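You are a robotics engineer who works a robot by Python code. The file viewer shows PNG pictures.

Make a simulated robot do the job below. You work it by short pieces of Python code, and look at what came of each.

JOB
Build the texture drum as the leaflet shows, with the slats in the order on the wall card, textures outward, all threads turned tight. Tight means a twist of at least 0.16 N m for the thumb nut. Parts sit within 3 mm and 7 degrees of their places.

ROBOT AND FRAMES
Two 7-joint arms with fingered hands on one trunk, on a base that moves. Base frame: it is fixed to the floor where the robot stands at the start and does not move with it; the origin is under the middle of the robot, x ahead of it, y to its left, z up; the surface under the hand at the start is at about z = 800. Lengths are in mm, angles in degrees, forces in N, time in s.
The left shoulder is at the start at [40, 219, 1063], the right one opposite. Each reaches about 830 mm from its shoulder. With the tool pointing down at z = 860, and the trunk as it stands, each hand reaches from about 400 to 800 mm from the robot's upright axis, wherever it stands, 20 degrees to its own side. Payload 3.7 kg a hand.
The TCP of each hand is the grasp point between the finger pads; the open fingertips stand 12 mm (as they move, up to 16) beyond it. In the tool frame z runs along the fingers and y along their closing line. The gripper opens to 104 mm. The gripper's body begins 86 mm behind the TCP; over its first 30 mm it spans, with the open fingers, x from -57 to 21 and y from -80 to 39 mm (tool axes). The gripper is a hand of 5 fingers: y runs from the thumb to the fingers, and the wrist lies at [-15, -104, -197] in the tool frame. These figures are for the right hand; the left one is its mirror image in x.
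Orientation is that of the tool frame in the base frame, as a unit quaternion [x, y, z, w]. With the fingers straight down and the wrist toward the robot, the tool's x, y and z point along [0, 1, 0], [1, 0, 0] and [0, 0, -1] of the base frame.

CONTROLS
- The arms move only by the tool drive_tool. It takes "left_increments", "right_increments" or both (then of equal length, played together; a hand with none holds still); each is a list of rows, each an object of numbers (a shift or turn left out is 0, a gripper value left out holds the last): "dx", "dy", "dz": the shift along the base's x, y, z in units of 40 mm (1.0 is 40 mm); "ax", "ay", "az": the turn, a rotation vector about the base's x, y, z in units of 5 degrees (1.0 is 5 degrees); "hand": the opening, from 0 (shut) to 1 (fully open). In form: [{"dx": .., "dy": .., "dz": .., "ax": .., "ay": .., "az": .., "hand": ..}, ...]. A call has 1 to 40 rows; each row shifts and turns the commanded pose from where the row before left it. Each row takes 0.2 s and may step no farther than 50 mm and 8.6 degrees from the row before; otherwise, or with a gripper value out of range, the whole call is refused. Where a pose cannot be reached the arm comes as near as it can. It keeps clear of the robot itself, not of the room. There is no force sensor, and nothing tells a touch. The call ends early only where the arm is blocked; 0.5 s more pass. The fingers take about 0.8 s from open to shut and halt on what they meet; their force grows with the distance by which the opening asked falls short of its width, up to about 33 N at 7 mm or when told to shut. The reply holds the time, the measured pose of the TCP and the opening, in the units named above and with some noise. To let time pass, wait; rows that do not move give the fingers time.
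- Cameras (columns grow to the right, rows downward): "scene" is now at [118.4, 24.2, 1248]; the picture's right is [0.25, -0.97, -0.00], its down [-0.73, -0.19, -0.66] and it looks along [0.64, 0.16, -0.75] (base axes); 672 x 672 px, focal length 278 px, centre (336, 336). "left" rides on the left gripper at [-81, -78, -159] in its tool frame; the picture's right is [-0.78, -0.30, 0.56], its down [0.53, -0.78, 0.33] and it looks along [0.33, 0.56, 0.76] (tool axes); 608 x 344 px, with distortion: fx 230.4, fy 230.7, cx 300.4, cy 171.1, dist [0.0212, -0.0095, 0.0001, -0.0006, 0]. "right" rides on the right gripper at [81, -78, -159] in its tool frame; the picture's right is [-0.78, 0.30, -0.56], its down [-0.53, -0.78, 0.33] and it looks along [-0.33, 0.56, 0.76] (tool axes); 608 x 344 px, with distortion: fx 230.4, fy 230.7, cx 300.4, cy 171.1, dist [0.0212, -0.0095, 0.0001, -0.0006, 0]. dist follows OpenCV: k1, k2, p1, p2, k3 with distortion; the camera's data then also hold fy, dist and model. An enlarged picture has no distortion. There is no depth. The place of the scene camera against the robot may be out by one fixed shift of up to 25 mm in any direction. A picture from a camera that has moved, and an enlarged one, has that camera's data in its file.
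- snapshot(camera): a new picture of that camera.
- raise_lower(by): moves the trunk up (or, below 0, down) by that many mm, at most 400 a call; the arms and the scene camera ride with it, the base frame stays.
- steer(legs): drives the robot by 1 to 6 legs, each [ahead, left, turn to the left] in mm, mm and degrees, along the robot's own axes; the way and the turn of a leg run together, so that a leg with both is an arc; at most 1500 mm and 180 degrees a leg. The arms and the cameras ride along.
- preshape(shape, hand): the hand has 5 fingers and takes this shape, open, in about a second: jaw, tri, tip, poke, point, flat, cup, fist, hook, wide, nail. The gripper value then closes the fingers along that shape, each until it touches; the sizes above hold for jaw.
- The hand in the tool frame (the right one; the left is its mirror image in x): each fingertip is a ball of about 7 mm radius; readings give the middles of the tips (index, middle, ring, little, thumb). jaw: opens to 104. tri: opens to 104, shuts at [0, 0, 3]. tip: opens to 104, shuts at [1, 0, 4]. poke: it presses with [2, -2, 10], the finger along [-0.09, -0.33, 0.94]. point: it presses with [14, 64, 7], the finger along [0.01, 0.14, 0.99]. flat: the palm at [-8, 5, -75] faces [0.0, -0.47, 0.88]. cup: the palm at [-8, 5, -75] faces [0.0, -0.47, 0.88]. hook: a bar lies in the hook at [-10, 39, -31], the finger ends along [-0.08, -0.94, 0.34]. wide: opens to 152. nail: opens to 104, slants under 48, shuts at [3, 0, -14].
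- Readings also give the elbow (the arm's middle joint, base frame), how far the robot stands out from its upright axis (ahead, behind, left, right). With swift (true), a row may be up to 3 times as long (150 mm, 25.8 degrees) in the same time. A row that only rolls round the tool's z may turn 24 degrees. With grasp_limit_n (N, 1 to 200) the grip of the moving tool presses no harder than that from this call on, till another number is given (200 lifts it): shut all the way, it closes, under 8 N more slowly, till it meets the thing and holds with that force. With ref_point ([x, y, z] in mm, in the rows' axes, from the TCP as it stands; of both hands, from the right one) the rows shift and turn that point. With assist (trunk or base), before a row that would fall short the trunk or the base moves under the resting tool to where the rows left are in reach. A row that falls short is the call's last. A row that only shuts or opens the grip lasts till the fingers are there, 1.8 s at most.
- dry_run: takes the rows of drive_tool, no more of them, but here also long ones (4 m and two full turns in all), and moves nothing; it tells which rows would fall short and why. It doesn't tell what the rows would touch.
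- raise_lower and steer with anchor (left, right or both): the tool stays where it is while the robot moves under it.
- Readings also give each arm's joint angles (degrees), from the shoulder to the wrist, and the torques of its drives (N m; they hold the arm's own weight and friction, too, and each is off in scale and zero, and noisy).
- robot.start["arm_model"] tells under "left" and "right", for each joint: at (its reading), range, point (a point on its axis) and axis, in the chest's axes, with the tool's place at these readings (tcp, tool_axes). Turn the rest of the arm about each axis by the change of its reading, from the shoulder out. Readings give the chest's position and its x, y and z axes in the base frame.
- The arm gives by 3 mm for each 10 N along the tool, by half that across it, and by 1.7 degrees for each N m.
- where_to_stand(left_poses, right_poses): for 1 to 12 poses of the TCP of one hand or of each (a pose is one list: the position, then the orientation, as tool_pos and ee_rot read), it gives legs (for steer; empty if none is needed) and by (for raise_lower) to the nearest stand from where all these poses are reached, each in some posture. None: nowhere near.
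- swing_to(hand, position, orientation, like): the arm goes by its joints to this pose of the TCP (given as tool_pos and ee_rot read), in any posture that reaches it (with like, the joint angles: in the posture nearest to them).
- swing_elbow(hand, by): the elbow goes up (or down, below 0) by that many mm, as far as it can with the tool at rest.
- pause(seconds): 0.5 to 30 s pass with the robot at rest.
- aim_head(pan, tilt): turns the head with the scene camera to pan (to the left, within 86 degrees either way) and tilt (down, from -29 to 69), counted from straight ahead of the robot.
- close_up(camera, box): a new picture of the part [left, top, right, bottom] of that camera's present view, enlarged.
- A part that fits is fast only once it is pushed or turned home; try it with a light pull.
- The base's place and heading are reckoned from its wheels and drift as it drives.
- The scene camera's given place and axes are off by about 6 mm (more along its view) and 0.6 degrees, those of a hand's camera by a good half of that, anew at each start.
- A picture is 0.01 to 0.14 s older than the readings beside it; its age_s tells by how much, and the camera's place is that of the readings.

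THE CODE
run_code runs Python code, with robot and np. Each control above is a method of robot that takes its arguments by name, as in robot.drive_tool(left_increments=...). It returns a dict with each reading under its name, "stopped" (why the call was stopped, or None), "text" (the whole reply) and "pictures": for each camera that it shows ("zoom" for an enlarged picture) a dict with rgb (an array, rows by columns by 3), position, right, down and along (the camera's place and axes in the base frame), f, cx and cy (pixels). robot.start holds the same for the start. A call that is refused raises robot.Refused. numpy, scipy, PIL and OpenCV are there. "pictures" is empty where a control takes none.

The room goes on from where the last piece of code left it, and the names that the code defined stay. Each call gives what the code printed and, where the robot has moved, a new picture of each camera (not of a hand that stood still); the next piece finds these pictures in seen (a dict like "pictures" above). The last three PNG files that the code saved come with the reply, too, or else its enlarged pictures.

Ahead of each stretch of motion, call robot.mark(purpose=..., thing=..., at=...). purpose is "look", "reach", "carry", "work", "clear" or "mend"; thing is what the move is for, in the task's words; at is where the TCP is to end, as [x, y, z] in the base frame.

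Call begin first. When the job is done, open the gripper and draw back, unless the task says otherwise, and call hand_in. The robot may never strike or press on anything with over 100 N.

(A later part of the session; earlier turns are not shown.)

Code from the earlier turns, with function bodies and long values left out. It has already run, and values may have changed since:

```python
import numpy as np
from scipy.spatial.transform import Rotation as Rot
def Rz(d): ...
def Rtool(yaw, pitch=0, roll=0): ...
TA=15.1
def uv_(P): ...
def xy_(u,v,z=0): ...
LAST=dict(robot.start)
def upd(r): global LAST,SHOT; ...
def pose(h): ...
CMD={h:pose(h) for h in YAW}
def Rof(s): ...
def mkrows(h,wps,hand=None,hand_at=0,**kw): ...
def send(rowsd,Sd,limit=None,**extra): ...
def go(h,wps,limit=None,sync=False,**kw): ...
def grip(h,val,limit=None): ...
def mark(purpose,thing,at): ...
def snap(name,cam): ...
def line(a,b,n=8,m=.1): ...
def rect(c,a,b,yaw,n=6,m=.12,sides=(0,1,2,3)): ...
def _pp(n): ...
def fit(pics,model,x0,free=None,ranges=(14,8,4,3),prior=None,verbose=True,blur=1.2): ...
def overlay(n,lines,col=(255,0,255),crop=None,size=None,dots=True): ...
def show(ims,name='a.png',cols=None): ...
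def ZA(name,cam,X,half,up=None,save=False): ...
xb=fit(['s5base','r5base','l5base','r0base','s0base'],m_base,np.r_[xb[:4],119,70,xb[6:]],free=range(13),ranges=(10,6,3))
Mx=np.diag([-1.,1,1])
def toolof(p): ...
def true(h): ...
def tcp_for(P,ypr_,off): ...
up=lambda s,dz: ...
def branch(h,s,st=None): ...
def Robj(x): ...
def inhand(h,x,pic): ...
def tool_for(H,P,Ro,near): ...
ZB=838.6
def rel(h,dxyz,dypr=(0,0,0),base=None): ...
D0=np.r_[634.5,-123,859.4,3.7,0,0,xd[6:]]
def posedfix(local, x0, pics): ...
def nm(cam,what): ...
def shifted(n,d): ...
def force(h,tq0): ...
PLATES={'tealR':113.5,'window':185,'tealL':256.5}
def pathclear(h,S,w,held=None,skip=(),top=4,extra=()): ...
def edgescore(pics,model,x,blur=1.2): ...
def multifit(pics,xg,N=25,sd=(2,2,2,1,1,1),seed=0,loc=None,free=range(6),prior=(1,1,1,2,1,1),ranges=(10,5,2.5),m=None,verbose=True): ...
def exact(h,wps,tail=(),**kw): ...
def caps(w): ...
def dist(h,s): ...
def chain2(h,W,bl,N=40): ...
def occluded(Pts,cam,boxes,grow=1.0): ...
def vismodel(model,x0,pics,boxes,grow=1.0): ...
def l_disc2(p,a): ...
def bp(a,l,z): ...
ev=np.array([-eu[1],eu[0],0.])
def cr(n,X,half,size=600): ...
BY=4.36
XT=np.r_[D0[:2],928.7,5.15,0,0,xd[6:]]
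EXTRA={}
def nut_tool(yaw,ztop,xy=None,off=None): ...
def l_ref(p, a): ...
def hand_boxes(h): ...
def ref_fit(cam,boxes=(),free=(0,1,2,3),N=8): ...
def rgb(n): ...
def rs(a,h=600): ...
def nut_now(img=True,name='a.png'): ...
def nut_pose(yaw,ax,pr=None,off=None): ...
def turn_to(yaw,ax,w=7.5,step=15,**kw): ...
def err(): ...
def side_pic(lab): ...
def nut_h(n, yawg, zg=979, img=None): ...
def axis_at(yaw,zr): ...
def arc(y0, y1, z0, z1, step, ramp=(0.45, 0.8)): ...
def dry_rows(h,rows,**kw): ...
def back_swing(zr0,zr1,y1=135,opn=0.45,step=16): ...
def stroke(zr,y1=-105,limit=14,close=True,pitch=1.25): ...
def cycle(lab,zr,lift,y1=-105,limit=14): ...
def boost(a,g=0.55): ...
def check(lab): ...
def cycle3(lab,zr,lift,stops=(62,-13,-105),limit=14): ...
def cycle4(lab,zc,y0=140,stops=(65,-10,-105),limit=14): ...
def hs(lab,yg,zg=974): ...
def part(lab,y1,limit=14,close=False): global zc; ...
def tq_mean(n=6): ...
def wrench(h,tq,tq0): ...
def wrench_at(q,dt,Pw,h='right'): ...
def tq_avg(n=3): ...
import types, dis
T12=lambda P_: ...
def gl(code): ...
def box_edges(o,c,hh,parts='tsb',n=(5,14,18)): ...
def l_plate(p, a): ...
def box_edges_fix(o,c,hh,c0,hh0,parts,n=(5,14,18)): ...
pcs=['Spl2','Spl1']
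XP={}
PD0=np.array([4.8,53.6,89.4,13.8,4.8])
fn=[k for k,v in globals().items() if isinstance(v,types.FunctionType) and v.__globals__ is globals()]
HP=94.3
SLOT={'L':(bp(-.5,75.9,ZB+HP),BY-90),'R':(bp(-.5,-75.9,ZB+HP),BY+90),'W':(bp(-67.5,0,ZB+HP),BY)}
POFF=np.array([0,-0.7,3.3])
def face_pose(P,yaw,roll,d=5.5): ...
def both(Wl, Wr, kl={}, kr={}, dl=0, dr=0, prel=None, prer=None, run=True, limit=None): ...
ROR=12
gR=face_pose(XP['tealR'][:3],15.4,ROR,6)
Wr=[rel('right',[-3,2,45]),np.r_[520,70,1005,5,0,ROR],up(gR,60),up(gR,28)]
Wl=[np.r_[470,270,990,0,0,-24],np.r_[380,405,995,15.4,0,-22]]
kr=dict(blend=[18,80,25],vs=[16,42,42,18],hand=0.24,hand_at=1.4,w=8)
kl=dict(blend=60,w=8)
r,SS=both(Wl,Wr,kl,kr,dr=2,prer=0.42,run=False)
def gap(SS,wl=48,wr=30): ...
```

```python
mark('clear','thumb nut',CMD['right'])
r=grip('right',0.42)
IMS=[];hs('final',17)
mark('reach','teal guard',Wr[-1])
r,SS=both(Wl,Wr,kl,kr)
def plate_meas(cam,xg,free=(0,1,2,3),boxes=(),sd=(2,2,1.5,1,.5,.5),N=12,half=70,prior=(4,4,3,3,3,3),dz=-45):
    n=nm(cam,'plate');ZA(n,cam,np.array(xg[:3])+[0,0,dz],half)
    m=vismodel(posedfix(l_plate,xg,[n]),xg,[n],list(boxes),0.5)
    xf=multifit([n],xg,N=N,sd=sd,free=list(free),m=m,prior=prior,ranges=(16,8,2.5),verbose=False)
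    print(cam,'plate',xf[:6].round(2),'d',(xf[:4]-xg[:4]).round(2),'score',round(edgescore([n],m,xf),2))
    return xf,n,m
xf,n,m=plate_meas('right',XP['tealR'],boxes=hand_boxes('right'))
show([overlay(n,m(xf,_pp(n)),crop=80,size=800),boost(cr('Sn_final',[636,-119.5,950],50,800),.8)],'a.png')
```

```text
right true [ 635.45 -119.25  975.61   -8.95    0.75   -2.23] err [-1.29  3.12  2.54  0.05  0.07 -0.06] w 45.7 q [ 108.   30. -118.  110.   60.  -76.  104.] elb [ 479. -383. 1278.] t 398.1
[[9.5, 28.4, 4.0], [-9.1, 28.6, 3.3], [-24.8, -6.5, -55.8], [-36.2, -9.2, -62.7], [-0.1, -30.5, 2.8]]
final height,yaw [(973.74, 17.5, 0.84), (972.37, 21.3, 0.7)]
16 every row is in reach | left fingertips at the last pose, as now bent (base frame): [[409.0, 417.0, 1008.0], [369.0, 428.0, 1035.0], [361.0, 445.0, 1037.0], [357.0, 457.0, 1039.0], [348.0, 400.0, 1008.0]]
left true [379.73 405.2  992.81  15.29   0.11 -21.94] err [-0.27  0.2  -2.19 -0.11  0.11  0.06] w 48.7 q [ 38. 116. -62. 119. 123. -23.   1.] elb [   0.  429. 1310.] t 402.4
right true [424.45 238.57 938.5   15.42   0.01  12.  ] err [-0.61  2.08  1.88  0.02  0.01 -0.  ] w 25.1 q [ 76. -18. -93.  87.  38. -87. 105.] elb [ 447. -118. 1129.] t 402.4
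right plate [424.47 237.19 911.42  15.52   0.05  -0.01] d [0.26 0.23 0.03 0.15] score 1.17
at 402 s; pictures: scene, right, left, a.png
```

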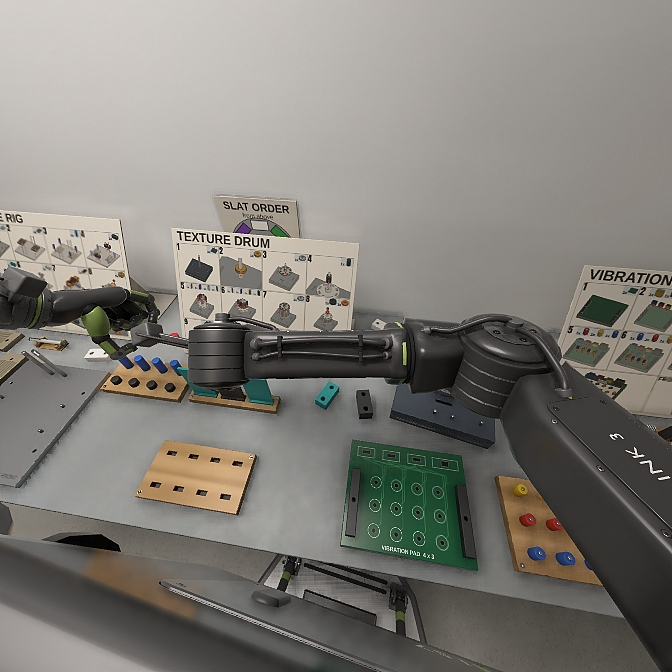

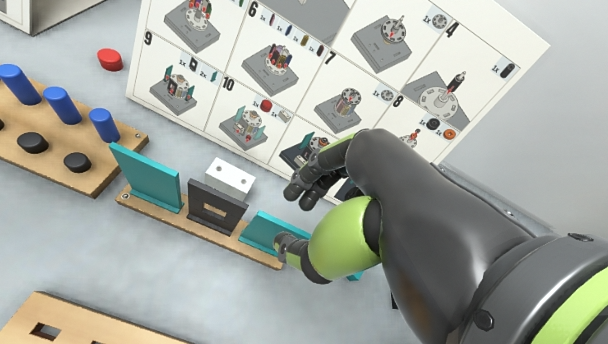

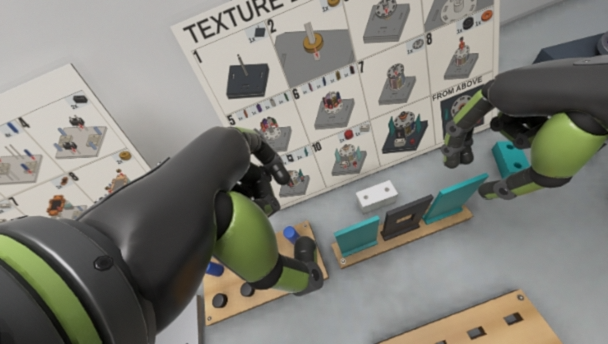

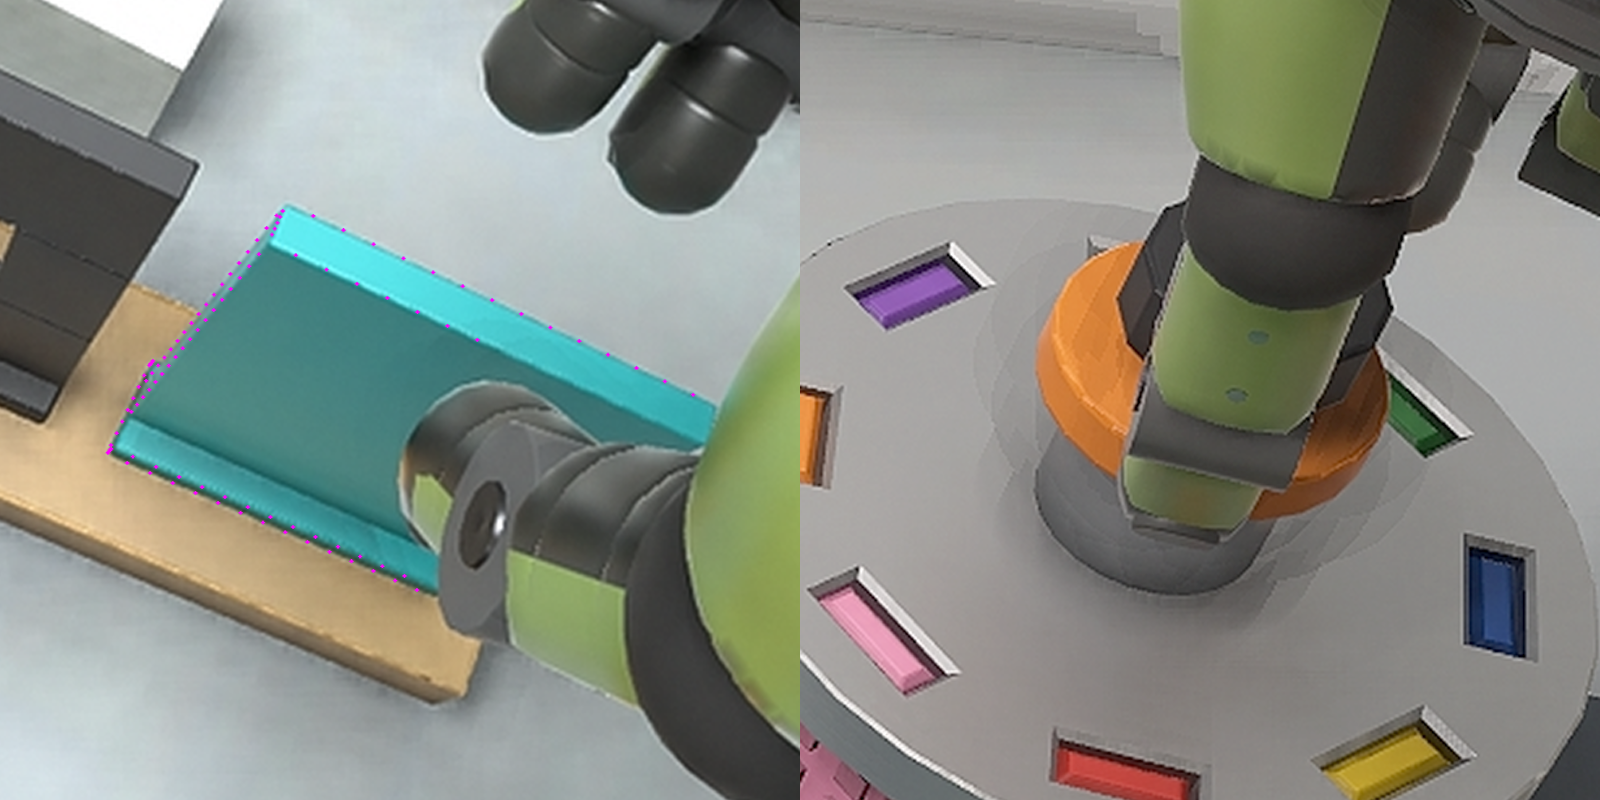

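```python
gR=face_pose(xf[:3],15.45,ROR,6)
e=true('right')-CMD['right'];print(e)
ok,t,S=exact('right',[gR-e],v=10);print(ok,t)
if ok:
    mark('reach','teal guard',gR)
    r=go('right',[gR-e],v=10)
    x1,n,m=plate_meas('right',XP['tealR'],boxes=hand_boxes('right'))
    H=inhand('right',x1,n);print('in hand',H[0].round(2),'want',(Rof(gR).T@(xf[:3]-gR[:3])).round(2))
    ZA('Lq','left',XP['tealR'][:3],45)
    show([overlay(n,m(x1,_pp(n)),crop=80,size=700),cr('Lq',XP['tealR'][:3],40,700)],'a.png')
```

```text
[-0.61  2.08  1.88  0.02  0.01 -0.  ]
True every row is in reach
right true [425.13 238.18 907.99  15.47  -0.08  11.87] err [-0.81  3.54  1.22  0.04 -0.07 -0.14] w 25.1 q [ 69. -18. -93.  86.  31. -87. 102.] elb [ 436. -125. 1092.] t 403.6
right plate [424.51 238.54 910.96  15.64   0.05  -0.01] d [ 0.3   1.58 -0.43  0.27] score 1.11
in hand [ 1.11 -0.51 -2.8 ] want [ 1.25 -0.7  -2.57]
at 404 s; pictures: scene, right, a.png
```

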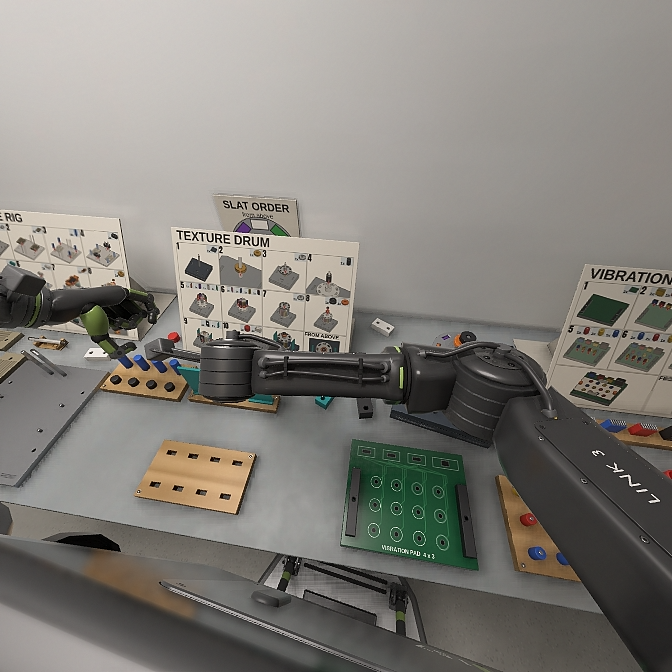

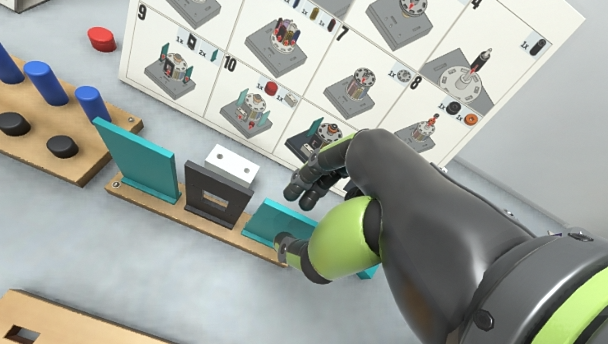

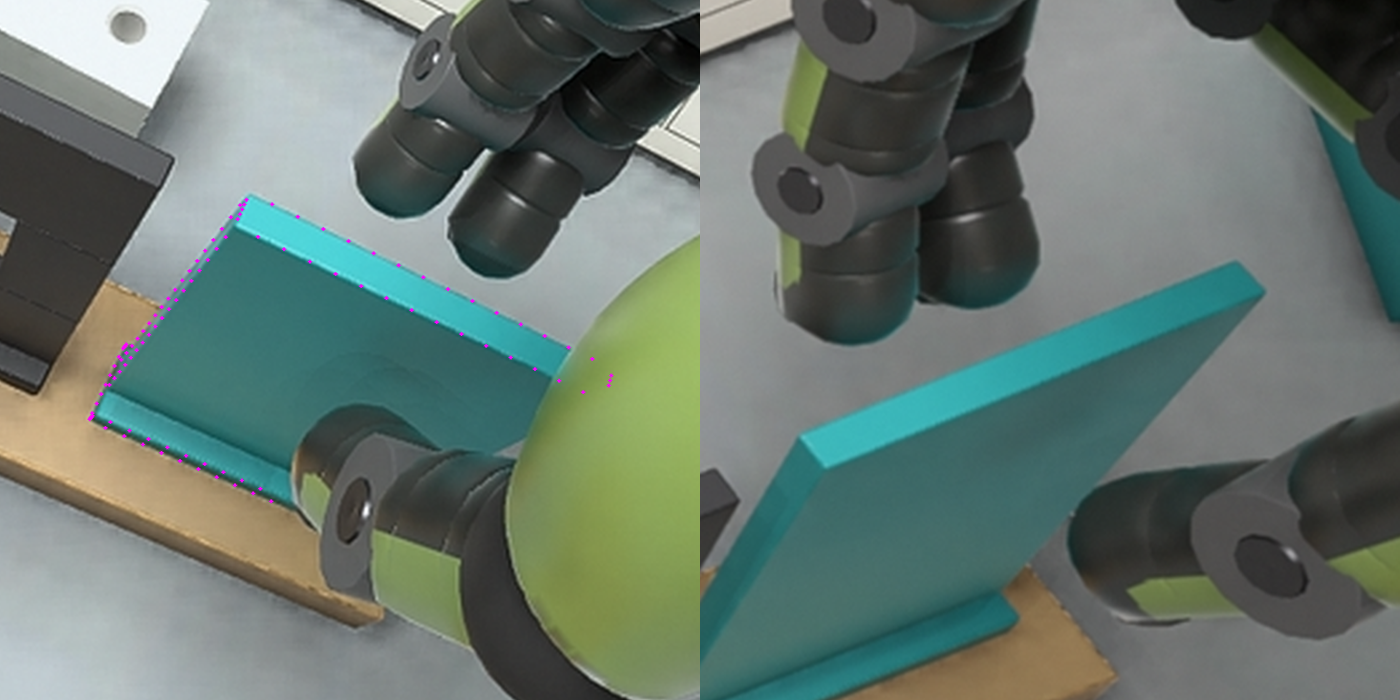

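```python
r=grip('right',0,12)
x1,n,m=plate_meas('right',x1,free=range(6),boxes=hand_boxes('right'),sd=(1,1,1,1,.5,.5))
TQ0=np.array(LAST['right_joint torques'])
s=rel('right',[0,0,32]);mark('carry','teal guard',s)
print(exact('right',[rel('right',[0,0,14]),s],v=12,vs=[5,12],blend=1)[:2])
r=go('right',[rel('right',[0,0,14]),s],v=12,vs=[5,12],blend=1)
print(force('right',TQ0),LAST['right_fingertips'])
xg=x1.copy();xg[2]+=32
x2,n,m=plate_meas('right',xg,free=range(6),boxes=hand_boxes('right'),sd=(1,1,1,1.5,1.5,1.5))
x3,n3,m3=plate_meas('left',x2,free=range(6),sd=(2,2,2,1.5,1,1))
HG=inhand('right',x2,n);print(HG)
ZA('Lq','left',xg[:3]-[0,0,100],40);ZA('Sq','scene',xg[:3]-[0,0,100],40)
show([overlay(n,m(x2,_pp(n)),crop=80,size=600),overlay(n3,m3(x3,_pp(n3)),crop=60,size=600),cr('Lq',xg[:3]-[0,0,100],40,600),cr('Sq',xg[:3]-[0,0,100],40,600)],'a.png',2)
```

```text
right true [425.36 238.16 907.71  15.43  -0.06  11.87] err [-0.58  3.52  0.93  0.   -0.05 -0.13] w 0.4 q [ 69. -18. -93.  86.  31. -87. 102.] elb [ 436. -125. 1092.] t 405.3
[[8.1, 6.3, 3.6], [-8.8, 6.2, 4.0], [-24.7, -6.2, -61.0], [-35.6, -6.4, -66.5], [-0.8, -9.5, 3.2]]
right plate [428.51 237.65 897.17  16.17  -0.1    0.55] d [  4.    -0.9  -13.79   0.53] score 1.08
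(True, 'every row is in reach')
right true [424.3  236.7  940.49  15.38  -0.07  11.88] err [-1.64  2.06  1.71 -0.04 -0.06 -0.12] w 0.4 q [ 71. -18. -89.  88.  34. -91. 101.] elb [ 439. -121. 1105.] t 406.7
[-0.23 -0.21 -0.35] [[8.1, 6.3, 3.6], [-8.8, 6.2, 4.0], [-25.2, -4.8, -65.0], [-37.3, -5.9, -70.1], [-0.8, -9.5, 3.2]]
right plate [429.73 236.36 925.22  16.08  -0.73   3.22] d [ 1.22 -1.28 -3.95 -0.09] score 1.07
left plate [427.61 236.53 923.37  15.51  -0.02   2.73] d [-2.11  0.16 -1.85 -0.57] score 0.71
(array([-4.87,  5.16, 14.58]), array([[ 0.  ,  0.98,  0.2 ],
       [ 1.  , -0.01,  0.06],
       [ 0.06,  0.2 , -0.98]]))
at 407 s; pictures: scene, right, a.png
```

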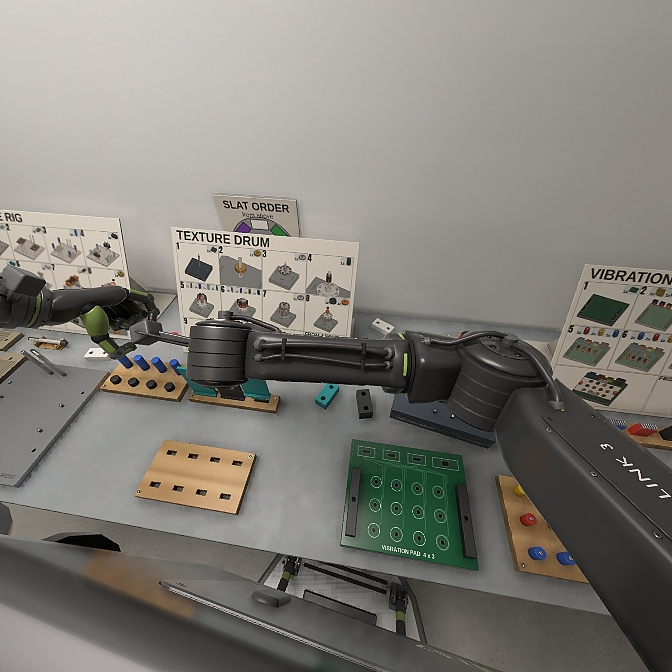

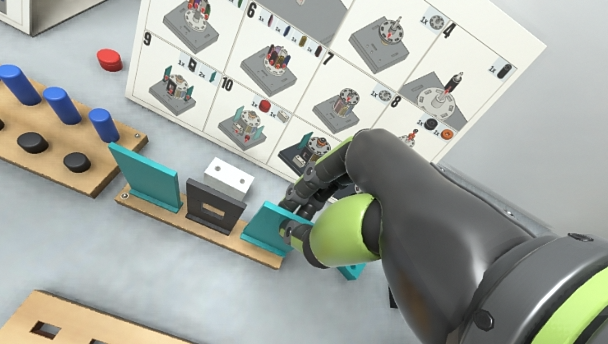

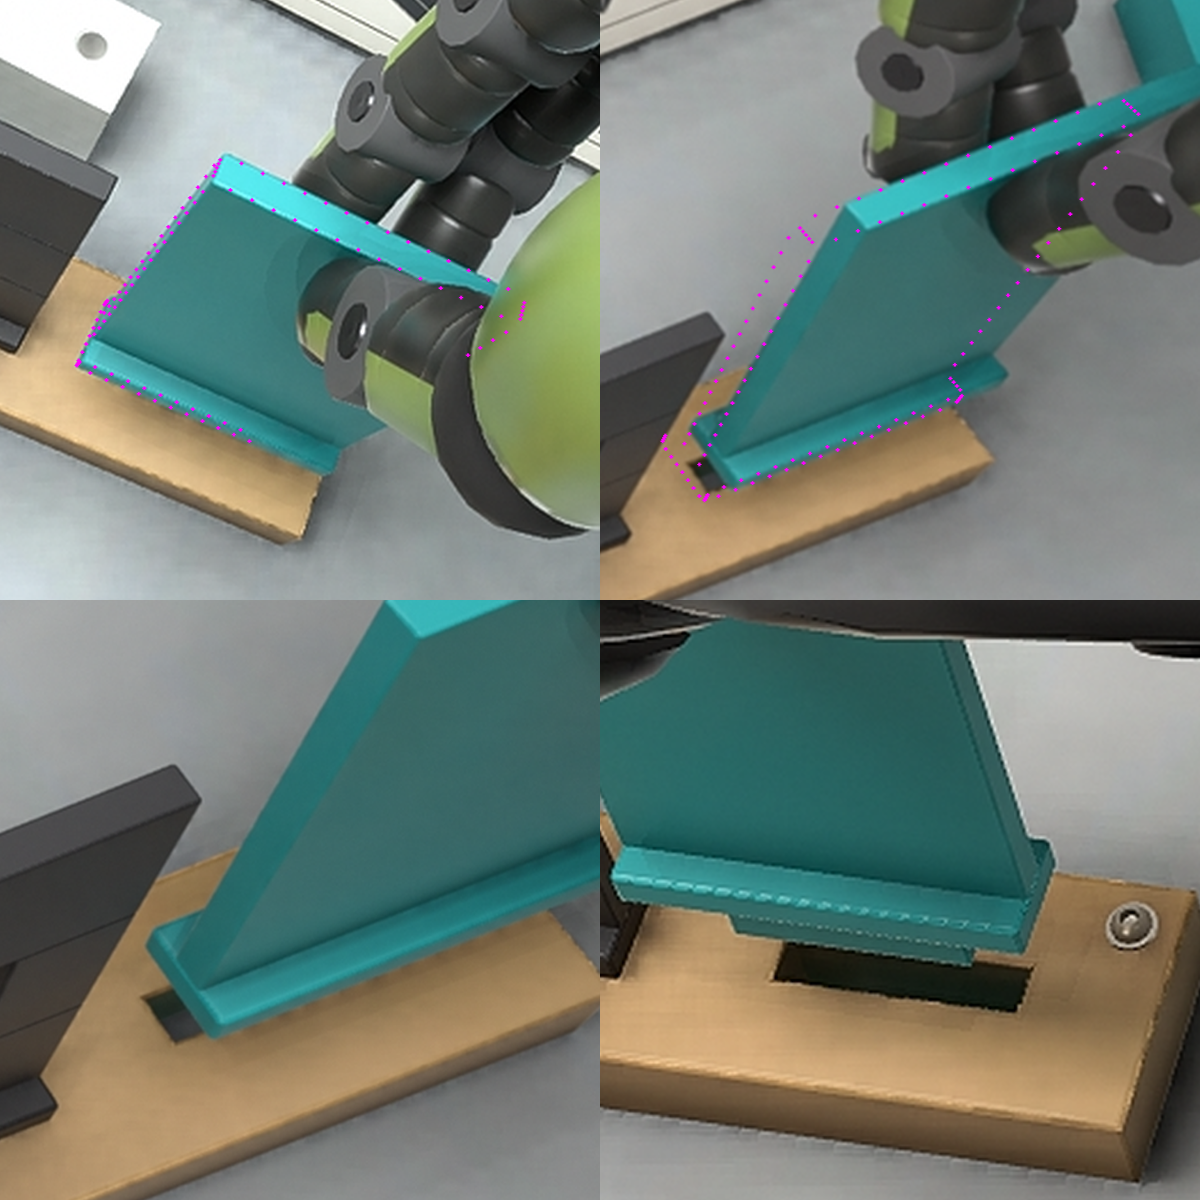

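```python
PD=np.r_[PD0,5.0,31.5,12.]   # + tenon thickness, width, length
def l_plateT(p,a):
    L=l_plate(p,a);o=p['position'];sx=1 if o[0]>0 else -1;sy=1 if o[1]>0 else -1;zb=-a[2]-a[4]-a[7]
    T=[line([sx*a[5]/2,-a[6]/2,zb],[sx*a[5]/2,a[6]/2,zb],10,.08)]+[line([sx*a[5]/2,s*a[6]/2,zb],[sx*a[5]/2,s*a[6]/2,zb+4],4,.1) for s in(1,-1)]
    foot=[([0,0,-PD0[2]-PD0[4]/2],[PD0[3],PD0[1],PD0[4]],0)]
    T0=[line([sx*PD[5]/2,-PD[6]/2,-106],[sx*PD[5]/2,PD[6]/2,-106],10,.08)]
    if not occluded(T0[0],o,foot,0.3).any(): L+=T
    return L
def tri_boxes(h,w=5):
    t,R=toolof(snap('tmp',h));a=w/2+7;b=w/2+8.4
    C=[([8,a,4],[8,a+8.5,-11],7.3),([8,a+8.5,-11],[8,a*.62+22.5,-35],8.2),([-9,a,4],[-9,a+8.5,-11],7.3),([-9,a+8.5,-11],[-10,a*.62+22.5,-35],8.2),([0,-b,3],[0,-(b*.9+12),-16],8.8),([0,-(b*.9+12),-16],[0,-(b*.3+34),-50],10),([0,-(b*.3+34),-50],[4,-42,-85],17)]
    B=[]
    for a_,b_,r_ in C:
        a_=np.array(a_,float);b_=np.array(b_,float)
        if h=='left':a_=a_@Mx;b_=b_@Mx
        a_=t+R@a_;b_=t+R@b_;d=b_-a_;l=np.linalg.norm(d);z_=d/l;x_=np.cross(z_,R[:,0]);x_/=np.linalg.norm(x_)
        B.append(((a_+b_)/2,[1.9*r_,1.9*r_,l+1.8*r_],np.c_[x_,np.cross(z_,x_),z_]))
    return B
xg=np.r_[423.6,236.8,943.5,15.6,0,0,PD]
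pics=[nm('right','pl'),nm('left','pl'),nm('scene','pl')]
for n_,c_ in zip(pics,('right','left','scene')): ZA(n_,c_,xg[:3]-[0,0,52],75)
B=tri_boxes('right')
Bs=B+[([330,170,1120],[170,300,130],15)]
m=vismodel(posedfix(l_plateT,xg,pics),xg,pics,Bs,0.5)
x2=multifit(pics,xg,N=24,sd=(1.5,1.5,1.5,1,1.5,1.5),m=m,prior=(2,2,1.5,3,3,3),ranges=(14,7,2.5))
x2=fit(pics,m,x2,free=[0,1,2,3,4,5,12,13],ranges=(8,4,2.5),prior=[2,2,2,2,2,2]+[3]*8)
HG=inhand('right',x2,pics[0]);print(HG)
show([overlay(n_,m(x2,_pp(n_)),crop=40,size=640) for n_ in pics],'a.png')
```

```text
Traceback (most recent call last):
  File "code232", line 25, in <module>
    x2=multifit(pics,xg,N=24,sd=(1.5,1.5,1.5,1,1.5,1.5),m=m,prior=(2,2,1.5,3,3,3),ranges=(14,7,2.5))
  File "code98", line 6, in multifit
    x=fit(pics,m,x0,free=free,ranges=ranges,prior=(list(prior)+[1]*20)[:len(x0)],verbose=False)
  File "code18", line 29, in fit
    uv=np.vstack(uv);nn=np.vstack(nn);s=np.arange(-rg-1,rg+1.01,.25);tt=np.stack([nn[:,1],-nn[:,0]],1)
ValueError: need at least one array to concatenate
at 407 s; pictures: 2148_zoom.png, 2150_zoom.png, 2152_zoom.png
```

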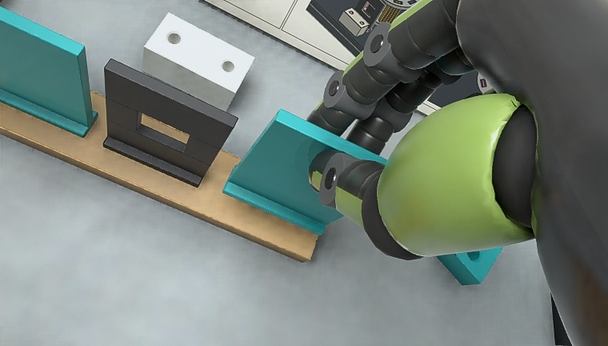

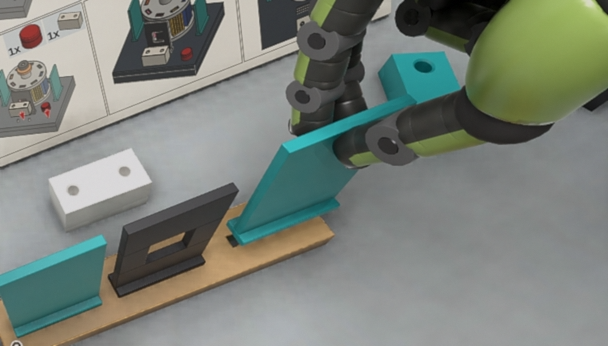

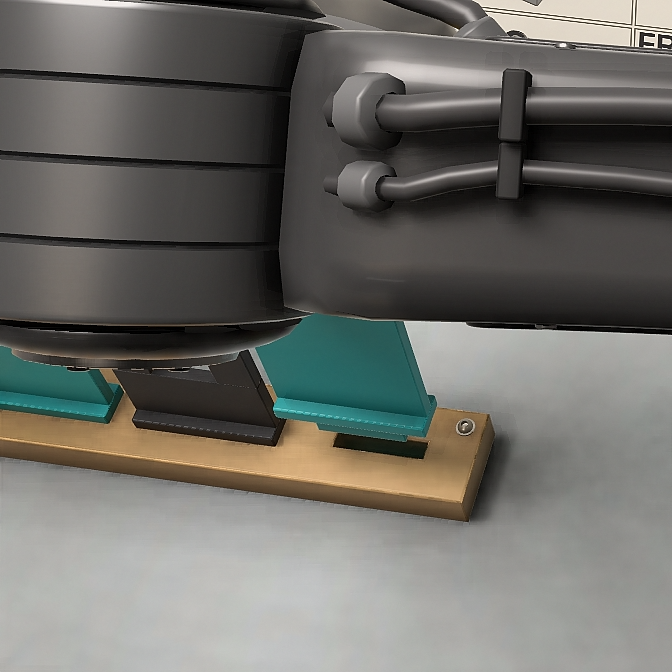

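```python
def vis2(model,x0,PB,grow=.5):
    M={id(_pp(n)['rgb']):vismodel(model,x0,[n],B,grow) for n,B in PB}
    return lambda x,p:M[id(p['rgb'])](x,p)
Bs=[(xg[:3]-[0,0,20],[12,70,66],15.5)]
m=vis2(posedfix(l_plateT,xg,pics),xg,[(pics[0],B),(pics[1],B),(pics[2],Bs)])
x2=multifit(pics,xg,N=24,sd=(1.5,1.5,1.5,1,1.5,1.5),m=m,prior=(2,2,1.5,3,3,3),ranges=(14,7,2.5))
x2=fit(pics,m,x2,free=[0,1,2,3,4,5,12,13],ranges=(8,4,2.5),prior=[2,2,2,2,2,2]+[3]*8)
HG=inhand('right',x2,pics[0]);print(HG)
show([overlay(n_,m(x2,_pp(n_)),crop=40,size=640) for n_ in pics],'a.png')
```

```text
0.945 [421.13 236.09 944.04  15.    -0.12   1.06]
0.856 [421.08 236.84 941.99  15.58  -0.59   0.86]
0.852 [421.29 236.19 941.95  15.41   0.17   0.96]
fit [420.55 236.51 944.89  14.49  -0.55   0.8    4.8   53.6   89.4   13.8    4.8    5.    32.58  13.27] n 287 med 0.59 in 0.82
(array([ 1.69, -3.67, -4.13]), array([[-0.02,  0.98,  0.21],
       [ 1.  ,  0.02,  0.01],
       [ 0.01,  0.21, -0.98]]))
at 407 s; pictures: a.png
```

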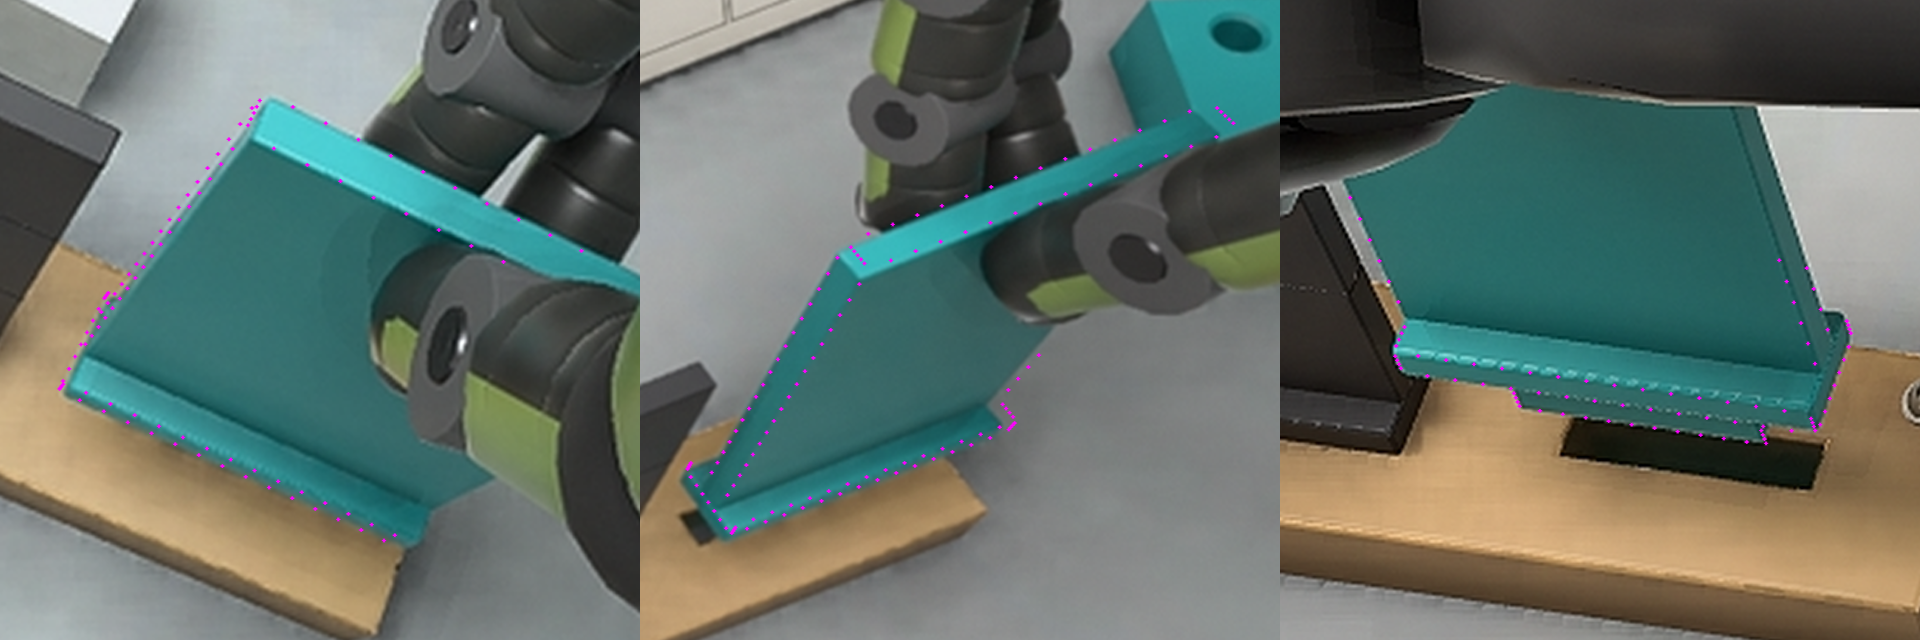

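```python
def reg_on(cam,xr,half=80,boxes=(),loc=l_plate,dz=-50,prior=(2,2,1.5,.3,1,1)):
    n=nm(cam,'reg');ZA(n,cam,np.array(xr[:3])+[0,0,dz],half)
    m=vismodel(posedfix(loc,xr,[n]),xr,[n],list(boxes),.5)
    d=multifit([n],xr,N=12,sd=(2,2,1.5,0,0,0),free=[0,1,2],m=m,prior=prior,ranges=(14,7,2.5),verbose=False)
    print(cam,'shift',(d[:3]-xr[:3]).round(2),round(edgescore([n],m,d),2));return d[:3]-xr[:3]
SH={'right':reg_on('right',XP['window']),'left':reg_on('left',XP['window']),'scene':reg_on('scene',XP['window'],boxes=[(XP['window'][:3]-[0,0,20],[12,70,80],15.5)])}
P3=[shifted(n_,SH[c_]) for n_,c_ in zip(pics,('right','left','scene'))]
m=vis2(posedfix(l_plateT,xg,P3),xg,[(P3[0],B),(P3[1],B),(P3[2],Bs)])
x2=multifit(P3,xg,N=24,sd=(1.5,1.5,1.5,1,1.5,1.5),m=m,prior=(2,2,1.5,3,3,3),ranges=(14,7,2.5))
x2=fit(P3,m,x2,free=[0,1,2,3,4,5,12,13],ranges=(8,4,2.5),prior=[2,2,2,2,2,2]+[3]*8)
xr_=x2.copy();xr_[:3]+=SH['right'];HG=inhand('right',xr_,pics[0]);print(HG)
show([overlay(n_,m(x2,_pp(n_)),crop=40,size=640) for n_ in P3],'a.png')
```

```text
right shift [ 0.01 -1.02  0.31] 1.2
left shift [ 0.18  0.22 -3.56] 1.09
scene shift [ 0.24  0.47 -0.31] 1.15
1.083 [421.01 236.94 944.57  15.64  -0.64   1.07]
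1.08 [421.12 236.65 944.47  15.55  -0.39   1.08]
1.073 [421.04 236.65 944.73  15.61  -0.44   1.06]
fit [420.91 236.8  944.92  15.61  -0.53   1.03   4.8   53.6   89.4   13.8    4.8    5.    31.16  13.78] n 319 med 0.49 in 0.91
(array([ 0.98, -3.52, -4.64]), array([[-0.  ,  0.98,  0.21],
       [ 1.  , -0.  ,  0.02],
       [ 0.02,  0.21, -0.98]]))
at 407 s; pictures: a.png
```

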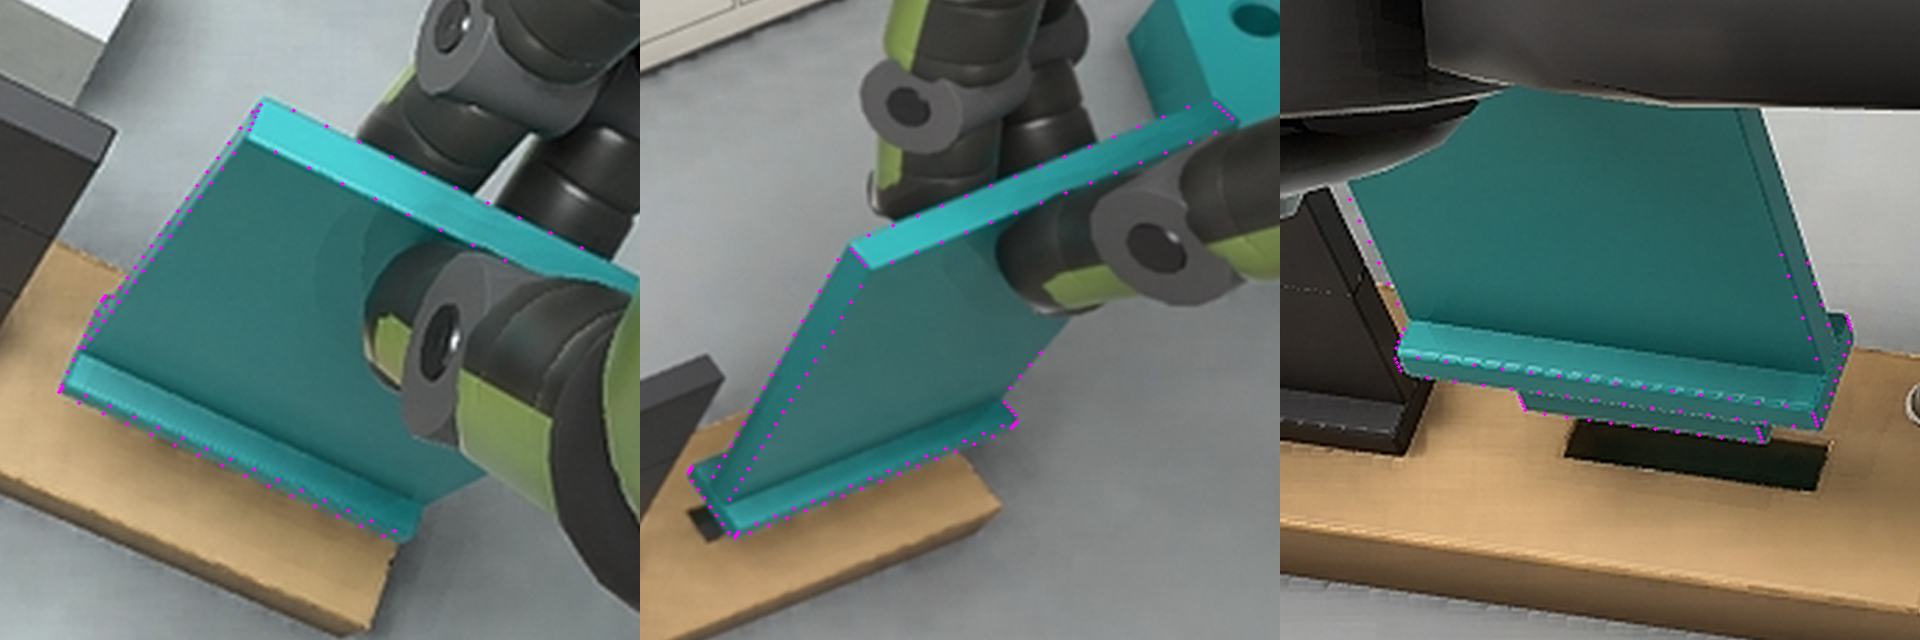

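```python
PD=np.r_[PD0,5.0,31.2,13.8];TL=13.8
def plate_tool(H,key,dz,near): 
    P,yw=SLOT[key];return tool_for(H,P+[0,0,dz],Rz(yw),near)
hR=plate_tool(HG,'R',TL+12,94);print(hR)
def platepts(H):
    G=np.array([[a,b,z] for a in(-7,7) for b in(-27,0,27) for z in(-94,-89)]+[[a,b,z] for a in(-2.5,2.5) for b in(-27,0,27) for z in(-60,-30,0)]+[[0,b,-108] for b in(-16,0,16)]);return H[0]+G@H[1].T
EXTRA['pins']=(bp(-98,-35,844),[24,110,12],BY)
EXTRA['green']=(xy_(395,-230,815),[200,200,32],TA)
c0=CMD['right'].copy()
Wr=[np.r_[c0[:3]+[8,-25,25],c0[3:]],np.r_[480,20,990,35,hR[4],hR[5]],np.r_[530,-205,985,78,hR[4],hR[5]],np.r_[hR[:3]+[-8,-14,22],hR[3:]],hR]
kr=dict(blend=[20,80,70,15],vs=[20,40,40,32,12],w=7)
ok,t,S=exact('right',Wr,[{'dz':-.2}]*4,**kr);print(ok,t,len(S),min(dist('right',s_) for s_ in S))
print(pathclear('right',S,5,held=platepts(HG),skip=('tealR',),top=7))
for ro in(-20,-15,-8):
    g=face_pose(XP['tealL'][:3],15.4,ro,5);p=face_pose(*SLOT['L'],ro,5)
    W=[up(g,55),g,up(g,45),np.r_[470,230,975,-15,0,ro],np.r_[590,20,975,-75,0,ro],up(p,30),p]
    print(ro,chain2('left',W[:2],[15]),chain2('left',W,[15,0,15,60,60,10]))
```

```text
[ 639.6  -191.72  954.02   94.13    1.06   12.12]
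True every row is in reach 21 305.8152868922051
[(2.7, 'top1', 99, 20.0), (12.2, 'base', 99, 20.0), (12.2, 'window', 99, 0.0), (17.8, 'top0', 0, 20.0), (19.6, 'disc', 99, 20.0), (20.8, 'blue', 99, 20.0), (21.1, 'wash1', 1, 20.0)]
-20 (True, 5, 312, '') (False, 20, 311, ' row 18 (row 18: the arm would meet the other arm; short by 33.0 mm and 4.0 degrees; the last')
-15 (True, 5, 300, '') (False, 20, 299, ' row 18 (row 18: the arm would meet the other arm; short by 22.0 mm and 3.0 degrees; another ')
-8 (True, 6, 284, '') (False, 20, 283, ' row 19 (row 19: the arm would meet the other arm; short by 17.0 mm and 0.0 degrees; another ')
at 407 s; pictures: scene
```

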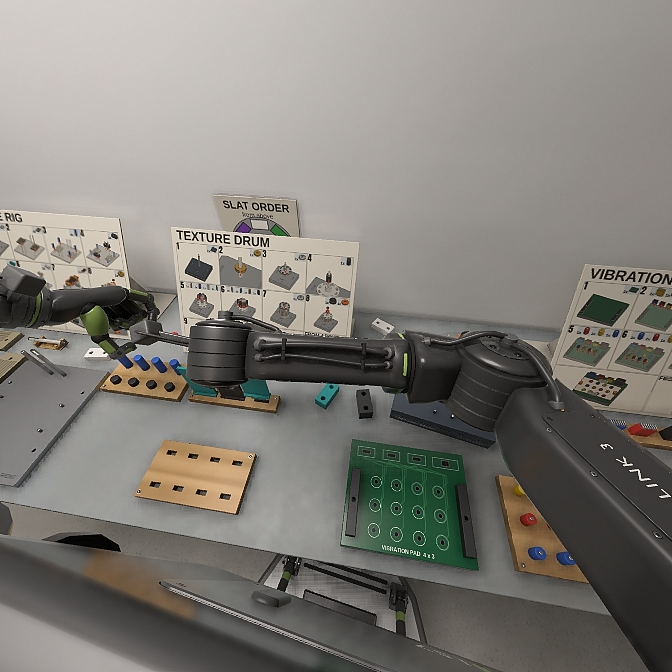

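```python
ROL=-8
gL=face_pose(XP['tealL'][:3],15.4,ROL,5)
mark('reach','teal guard',up(gL,28))
r=upd(robot.preshape(shape='tri',hand='left'));CMD['left']=pose('left');print(CMD['left'],LAST['left_width'],LAST['right_width'])
Wl=[np.r_[gL[:3]+[-2,8,58],gL[3:]],up(gL,28)]
kl=dict(blend=20,vs=[25,15],hand=0.24,w=6)
mark('carry','teal guard',hR)
r,SS=both(Wl,Wr,kl,kr,dl=3,prel=0.24,run=False)
print(gap(SS,25,5),pathclear('left',SS['left'],25))
r,SS=both(Wl,Wr,kl,kr,dl=3,prel=0.24)
print(LAST['right_fingertips'])
```

```text
[381.   405.9  994.1   15.49  -0.01 -21.9 ] 101.0 0.4
20 every row is in reach | left fingertips at the last pose, as now bent (base frame): [[447.0, 367.0, 936.0], [439.0, 382.0, 931.0], [374.0, 390.0, 989.0], [370.0, 401.0, 994.0], [334.0, 343.0, 936.0]]
[ 86.  92. 105. 125. 150. 175. 201. 229. 266. 311. 357. 389. 422. 452. 475. 494. 508. 520. 524. 523. 521.] [(19.5, 'tealL', 3, 10.0), (36.9, 'window', 3, 10.0), (95.6, 'tealR', 3, 10.0), (124.7, 'table', 6, 10.0)]
20 every row is in reach | left fingertips at the last pose, as now bent (base frame): [[447.0, 367.0, 936.0], [439.0, 382.0, 931.0], [374.0, 390.0, 989.0], [370.0, 401.0, 994.0], [334.0, 343.0, 936.0]]
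left true [388.83 360.92 938.3   15.58  -0.23  -8.43] err [-1.93 -0.5   1.16  0.18 -0.23 -0.43] w 25.8 q [ 26. 109. -54. 132.  52. -29.  65.] elb [  36.  448. 1283.] t 412.9
right true [ 637.31 -188.6   956.46   94.24    1.28   12.14] err [-2.29  3.12  2.44  0.11  0.21  0.02] w 0.6 q [ 76.  44. -75.  71. 117. -80. -58.] elb [ 450. -450. 1142.] t 412.9
[[8.1, 6.3, 3.6], [-8.8, 6.2, 4.0], [-26.4, -3.7, -64.6], [-37.1, -5.4, -70.3], [-0.8, -9.5, 3.2]]
at 413 s; pictures: scene, right, left
```

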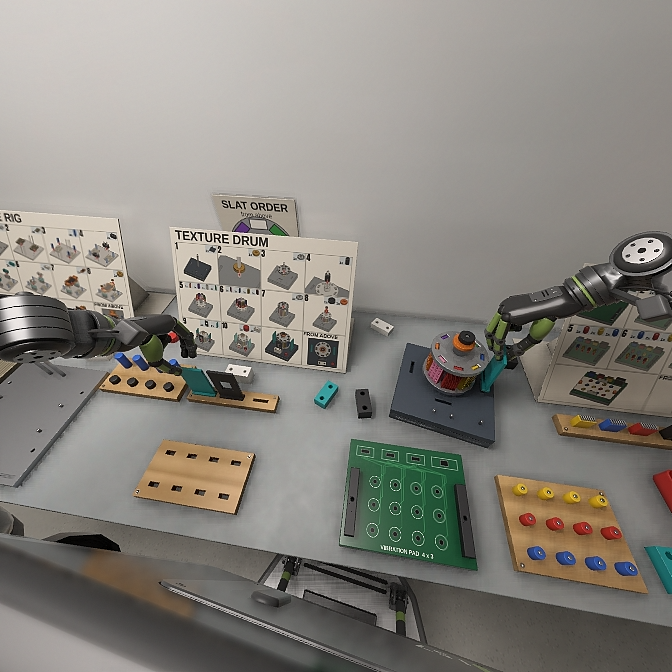

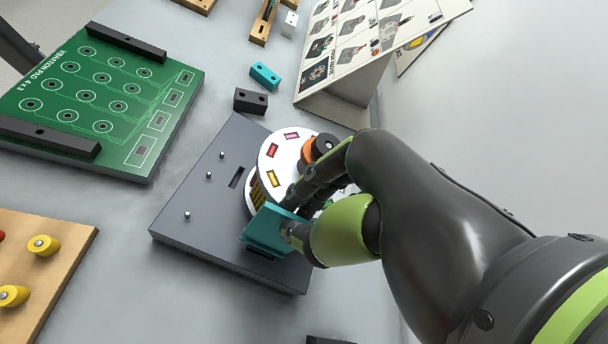

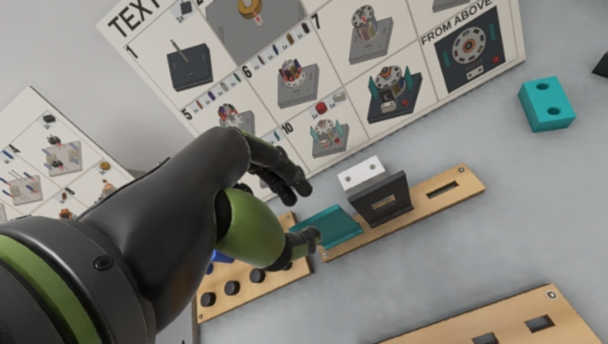

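```python
PINS=[T12(np.array(p_)+[0,-0.7,0]) for p_ in([535.4,-112.6,849],[537.9,-146.6,849],[547.3,-201.1,849])];print(PINS)
XB=np.r_[xb[:3],BY,0,0];print(xb)
def l_base(p,a):
    L=rect([(xb[5]-xb[4])/2,0,0],xb[4]+xb[5],2*xb[6],0,n=40,m=.03)
    for s_ in(1,-1):L+=rect([xb[8],s_*xb[7],0],xb[9],xb[10],0,n=9)
    L+=rect([-xb[11],0,0],xb[10],xb[9],0,n=9)
    dz=XT[2]-xb[2];Rr=Rz(XT[3]-BY)
    L+=[l@Rr.T+[0,0,dz] for l in l_disc2(p,XT[6:])]
    return L
PLACED={}
def drum_boxes():
    B=[([*D0[:2],884],[92,92,80],BY+a_) for a_ in(0,22.5,45,67.5)]+[([*D0[:2],923.5],[100,42,9],BY+a_) for a_ in(0,45,90,135)]+[([*D0[:2],854],[100,42,11],BY+a_) for a_ in(0,45,90,135)]
    B=[([*D0[:2],884],[98,40,78],BY+a_) for a_ in(0,45,90,135)]+B[4:]
    B+=[([*D0[:2],940],[26,26,20],a_) for a_ in(0,45)]+[([*D0[:2],954.5],[37,37,8],a_) for a_ in(0,45)]+[([*D0[:2],966],[27,27,15],a_) for a_ in(0,45)]
    for x_ in PLACED.values():B+=plate_boxes(x_)
    return B
def plate_boxes(x_):
    R=Robj(x_);return [(x_[:3]+R@[0,0,-45],[5,54,90],R),(x_[:3]+R@[0,0,-92],[14,54,5],R),(x_[:3]+R@[0,0,-101],[5,31,14],R)]
def base_ref(cam,boxes=(),c=None,half=115,N=10):
    n=nm(cam,'bref');ZA(n,cam,bp(-20,0,865) if c is None else c,half)
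    m=vismodel(posedfix(l_base,XB,[n]),XB,[n],drum_boxes()+list(boxes),.2)
    d=multifit([n],XB,N=N,sd=(2,2,1.5,.2,0,0),free=[0,1,2,3],m=m,prior=(2,2,2,.3,.2,.2),ranges=(14,7,2.5),verbose=False)
    print(cam,'off',(d[:3]-XB[:3]).round(2),'yaw',round(d[3]-BY,2),'score',round(edgescore([n],m,d),2));return d,n,m
def plate_at(h,H,key,cams,xg=None,w=5,free=range(6),extra={},show_ref=False):
    t,R=toolof(snap('tmp',h));Pn=t+R@H[0];Rn=R@H[1];yw=np.degrees(np.arctan2(Rn[1,0],Rn[0,0]));rv=np.degrees(Rot.from_matrix(Rn@Rz(yw).T).as_rotvec())
    xp=np.r_[Pn,yw,rv[:2],PD];HB=tri_boxes(h,w) if w<20 else hand_boxes(h);hb=[(t+R@[-15*(1 if h=='right' else -1),-30,-110],[85,110,110],R)]
    D={c:base_ref(c,HB+hb+plate_boxes(xp)+list(extra.get(c,[]))) for c in cams};sh={c:D[c][0][:3]-XB[:3] for c in cams}
    xp[:3]-=sh[h];xg=xp.copy() if xg is None else xg
    HBs=[(np.array(b[0])-sh[h],b[1],b[2]) for b in HB+hb];P3=[]
    for c in cams:
        n=nm(c,'pl');ZA(n,c,xg[:3]+sh[c]-[0,0,62],72);P3.append(shifted(n,sh[c]))
        if c==h:nh=n
    base=[(bp(-25,0,ZB-20),[190,200,39.6],BY)]
    m=vis2(posedfix(l_plateT,xg,P3),xg,[(p_,HBs+drum_boxes()+base+list(extra.get(c,[]))) for p_,c in zip(P3,cams)])
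    xf=multifit(P3,xg,N=20,sd=(1,1,1,1,1,1),free=free,m=m,prior=(1.5,1.5,1.2,2,2,2),ranges=(14,7,2.5),verbose=False)
    P,yw=SLOT[key];Ry=Rz(yw)
    for lab,x_ in(('pred',xp),('fit ',xf)):
        tip=x_[:3]+Robj(x_)@[0,0,-HP-TL];tl=Ry.T@(Robj(x_)@[0,0,1])
        print(lab,'tip-slot (across,along,up)',(Ry.T@(tip-[P[0],P[1],ZB])).round(2),'top',(Ry.T@(x_[:3]-P)).round(2),'yaw',round((x_[3]-yw+180)%360-180,2),'lean',np.degrees(tl[:2]).round(2))
    print('score',round(edgescore(P3,m,xf),2))
    sl=rect([P[0],P[1],ZB],xb[10],xb[9],yw,n=9)
    ims=[overlay(p_,m(xf,_pp(p_))+sl,crop=30,size=760) for p_ in P3]
    show(ims,'a.png')
    if show_ref:show([overlay(D[c][1],D[c][2](D[c][0],_pp(D[c][1])),crop=10,size=800) for c in cams],'b.png')
    xr=xf.copy();xr[:3]+=sh[h]
    return xf,inhand(h,xr,nh),P3
xf,H2,P3=plate_at('right',HG,'R',('right','scene'),show_ref=True);print(H2[0])
```

```text
[array([ 535.72, -110.13,  849.  ]), array([ 538.31, -144.12,  849.  ]), array([ 547.86, -198.6 ,  849.  ])]
[ 634.6  -119.6   838.43    4.36  119.54   70.05   99.89   75.91   -0.5    32.78    5.88   67.49    4.9   118.  ]
right off [ 1.53 -0.35  1.35] yaw -0.02 score 1.12
scene off [-0.15  0.26  0.9 ] yaw -0.03 score 1.06
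pred tip-slot (across,along,up) [ 4.13  3.58 13.07] top [ 3.73  3.53 26.87] yaw 0.11 lean [-0.21 -0.02]
fit  tip-slot (across,along,up) [ 3.15  3.37 11.17] top [ 4.53  3.64 24.96] yaw 0.16 lean [0.73 0.14]
score 1.08
[ 0.68 -2.76 -2.73]
at 413 s; pictures: a.png, b.png
```

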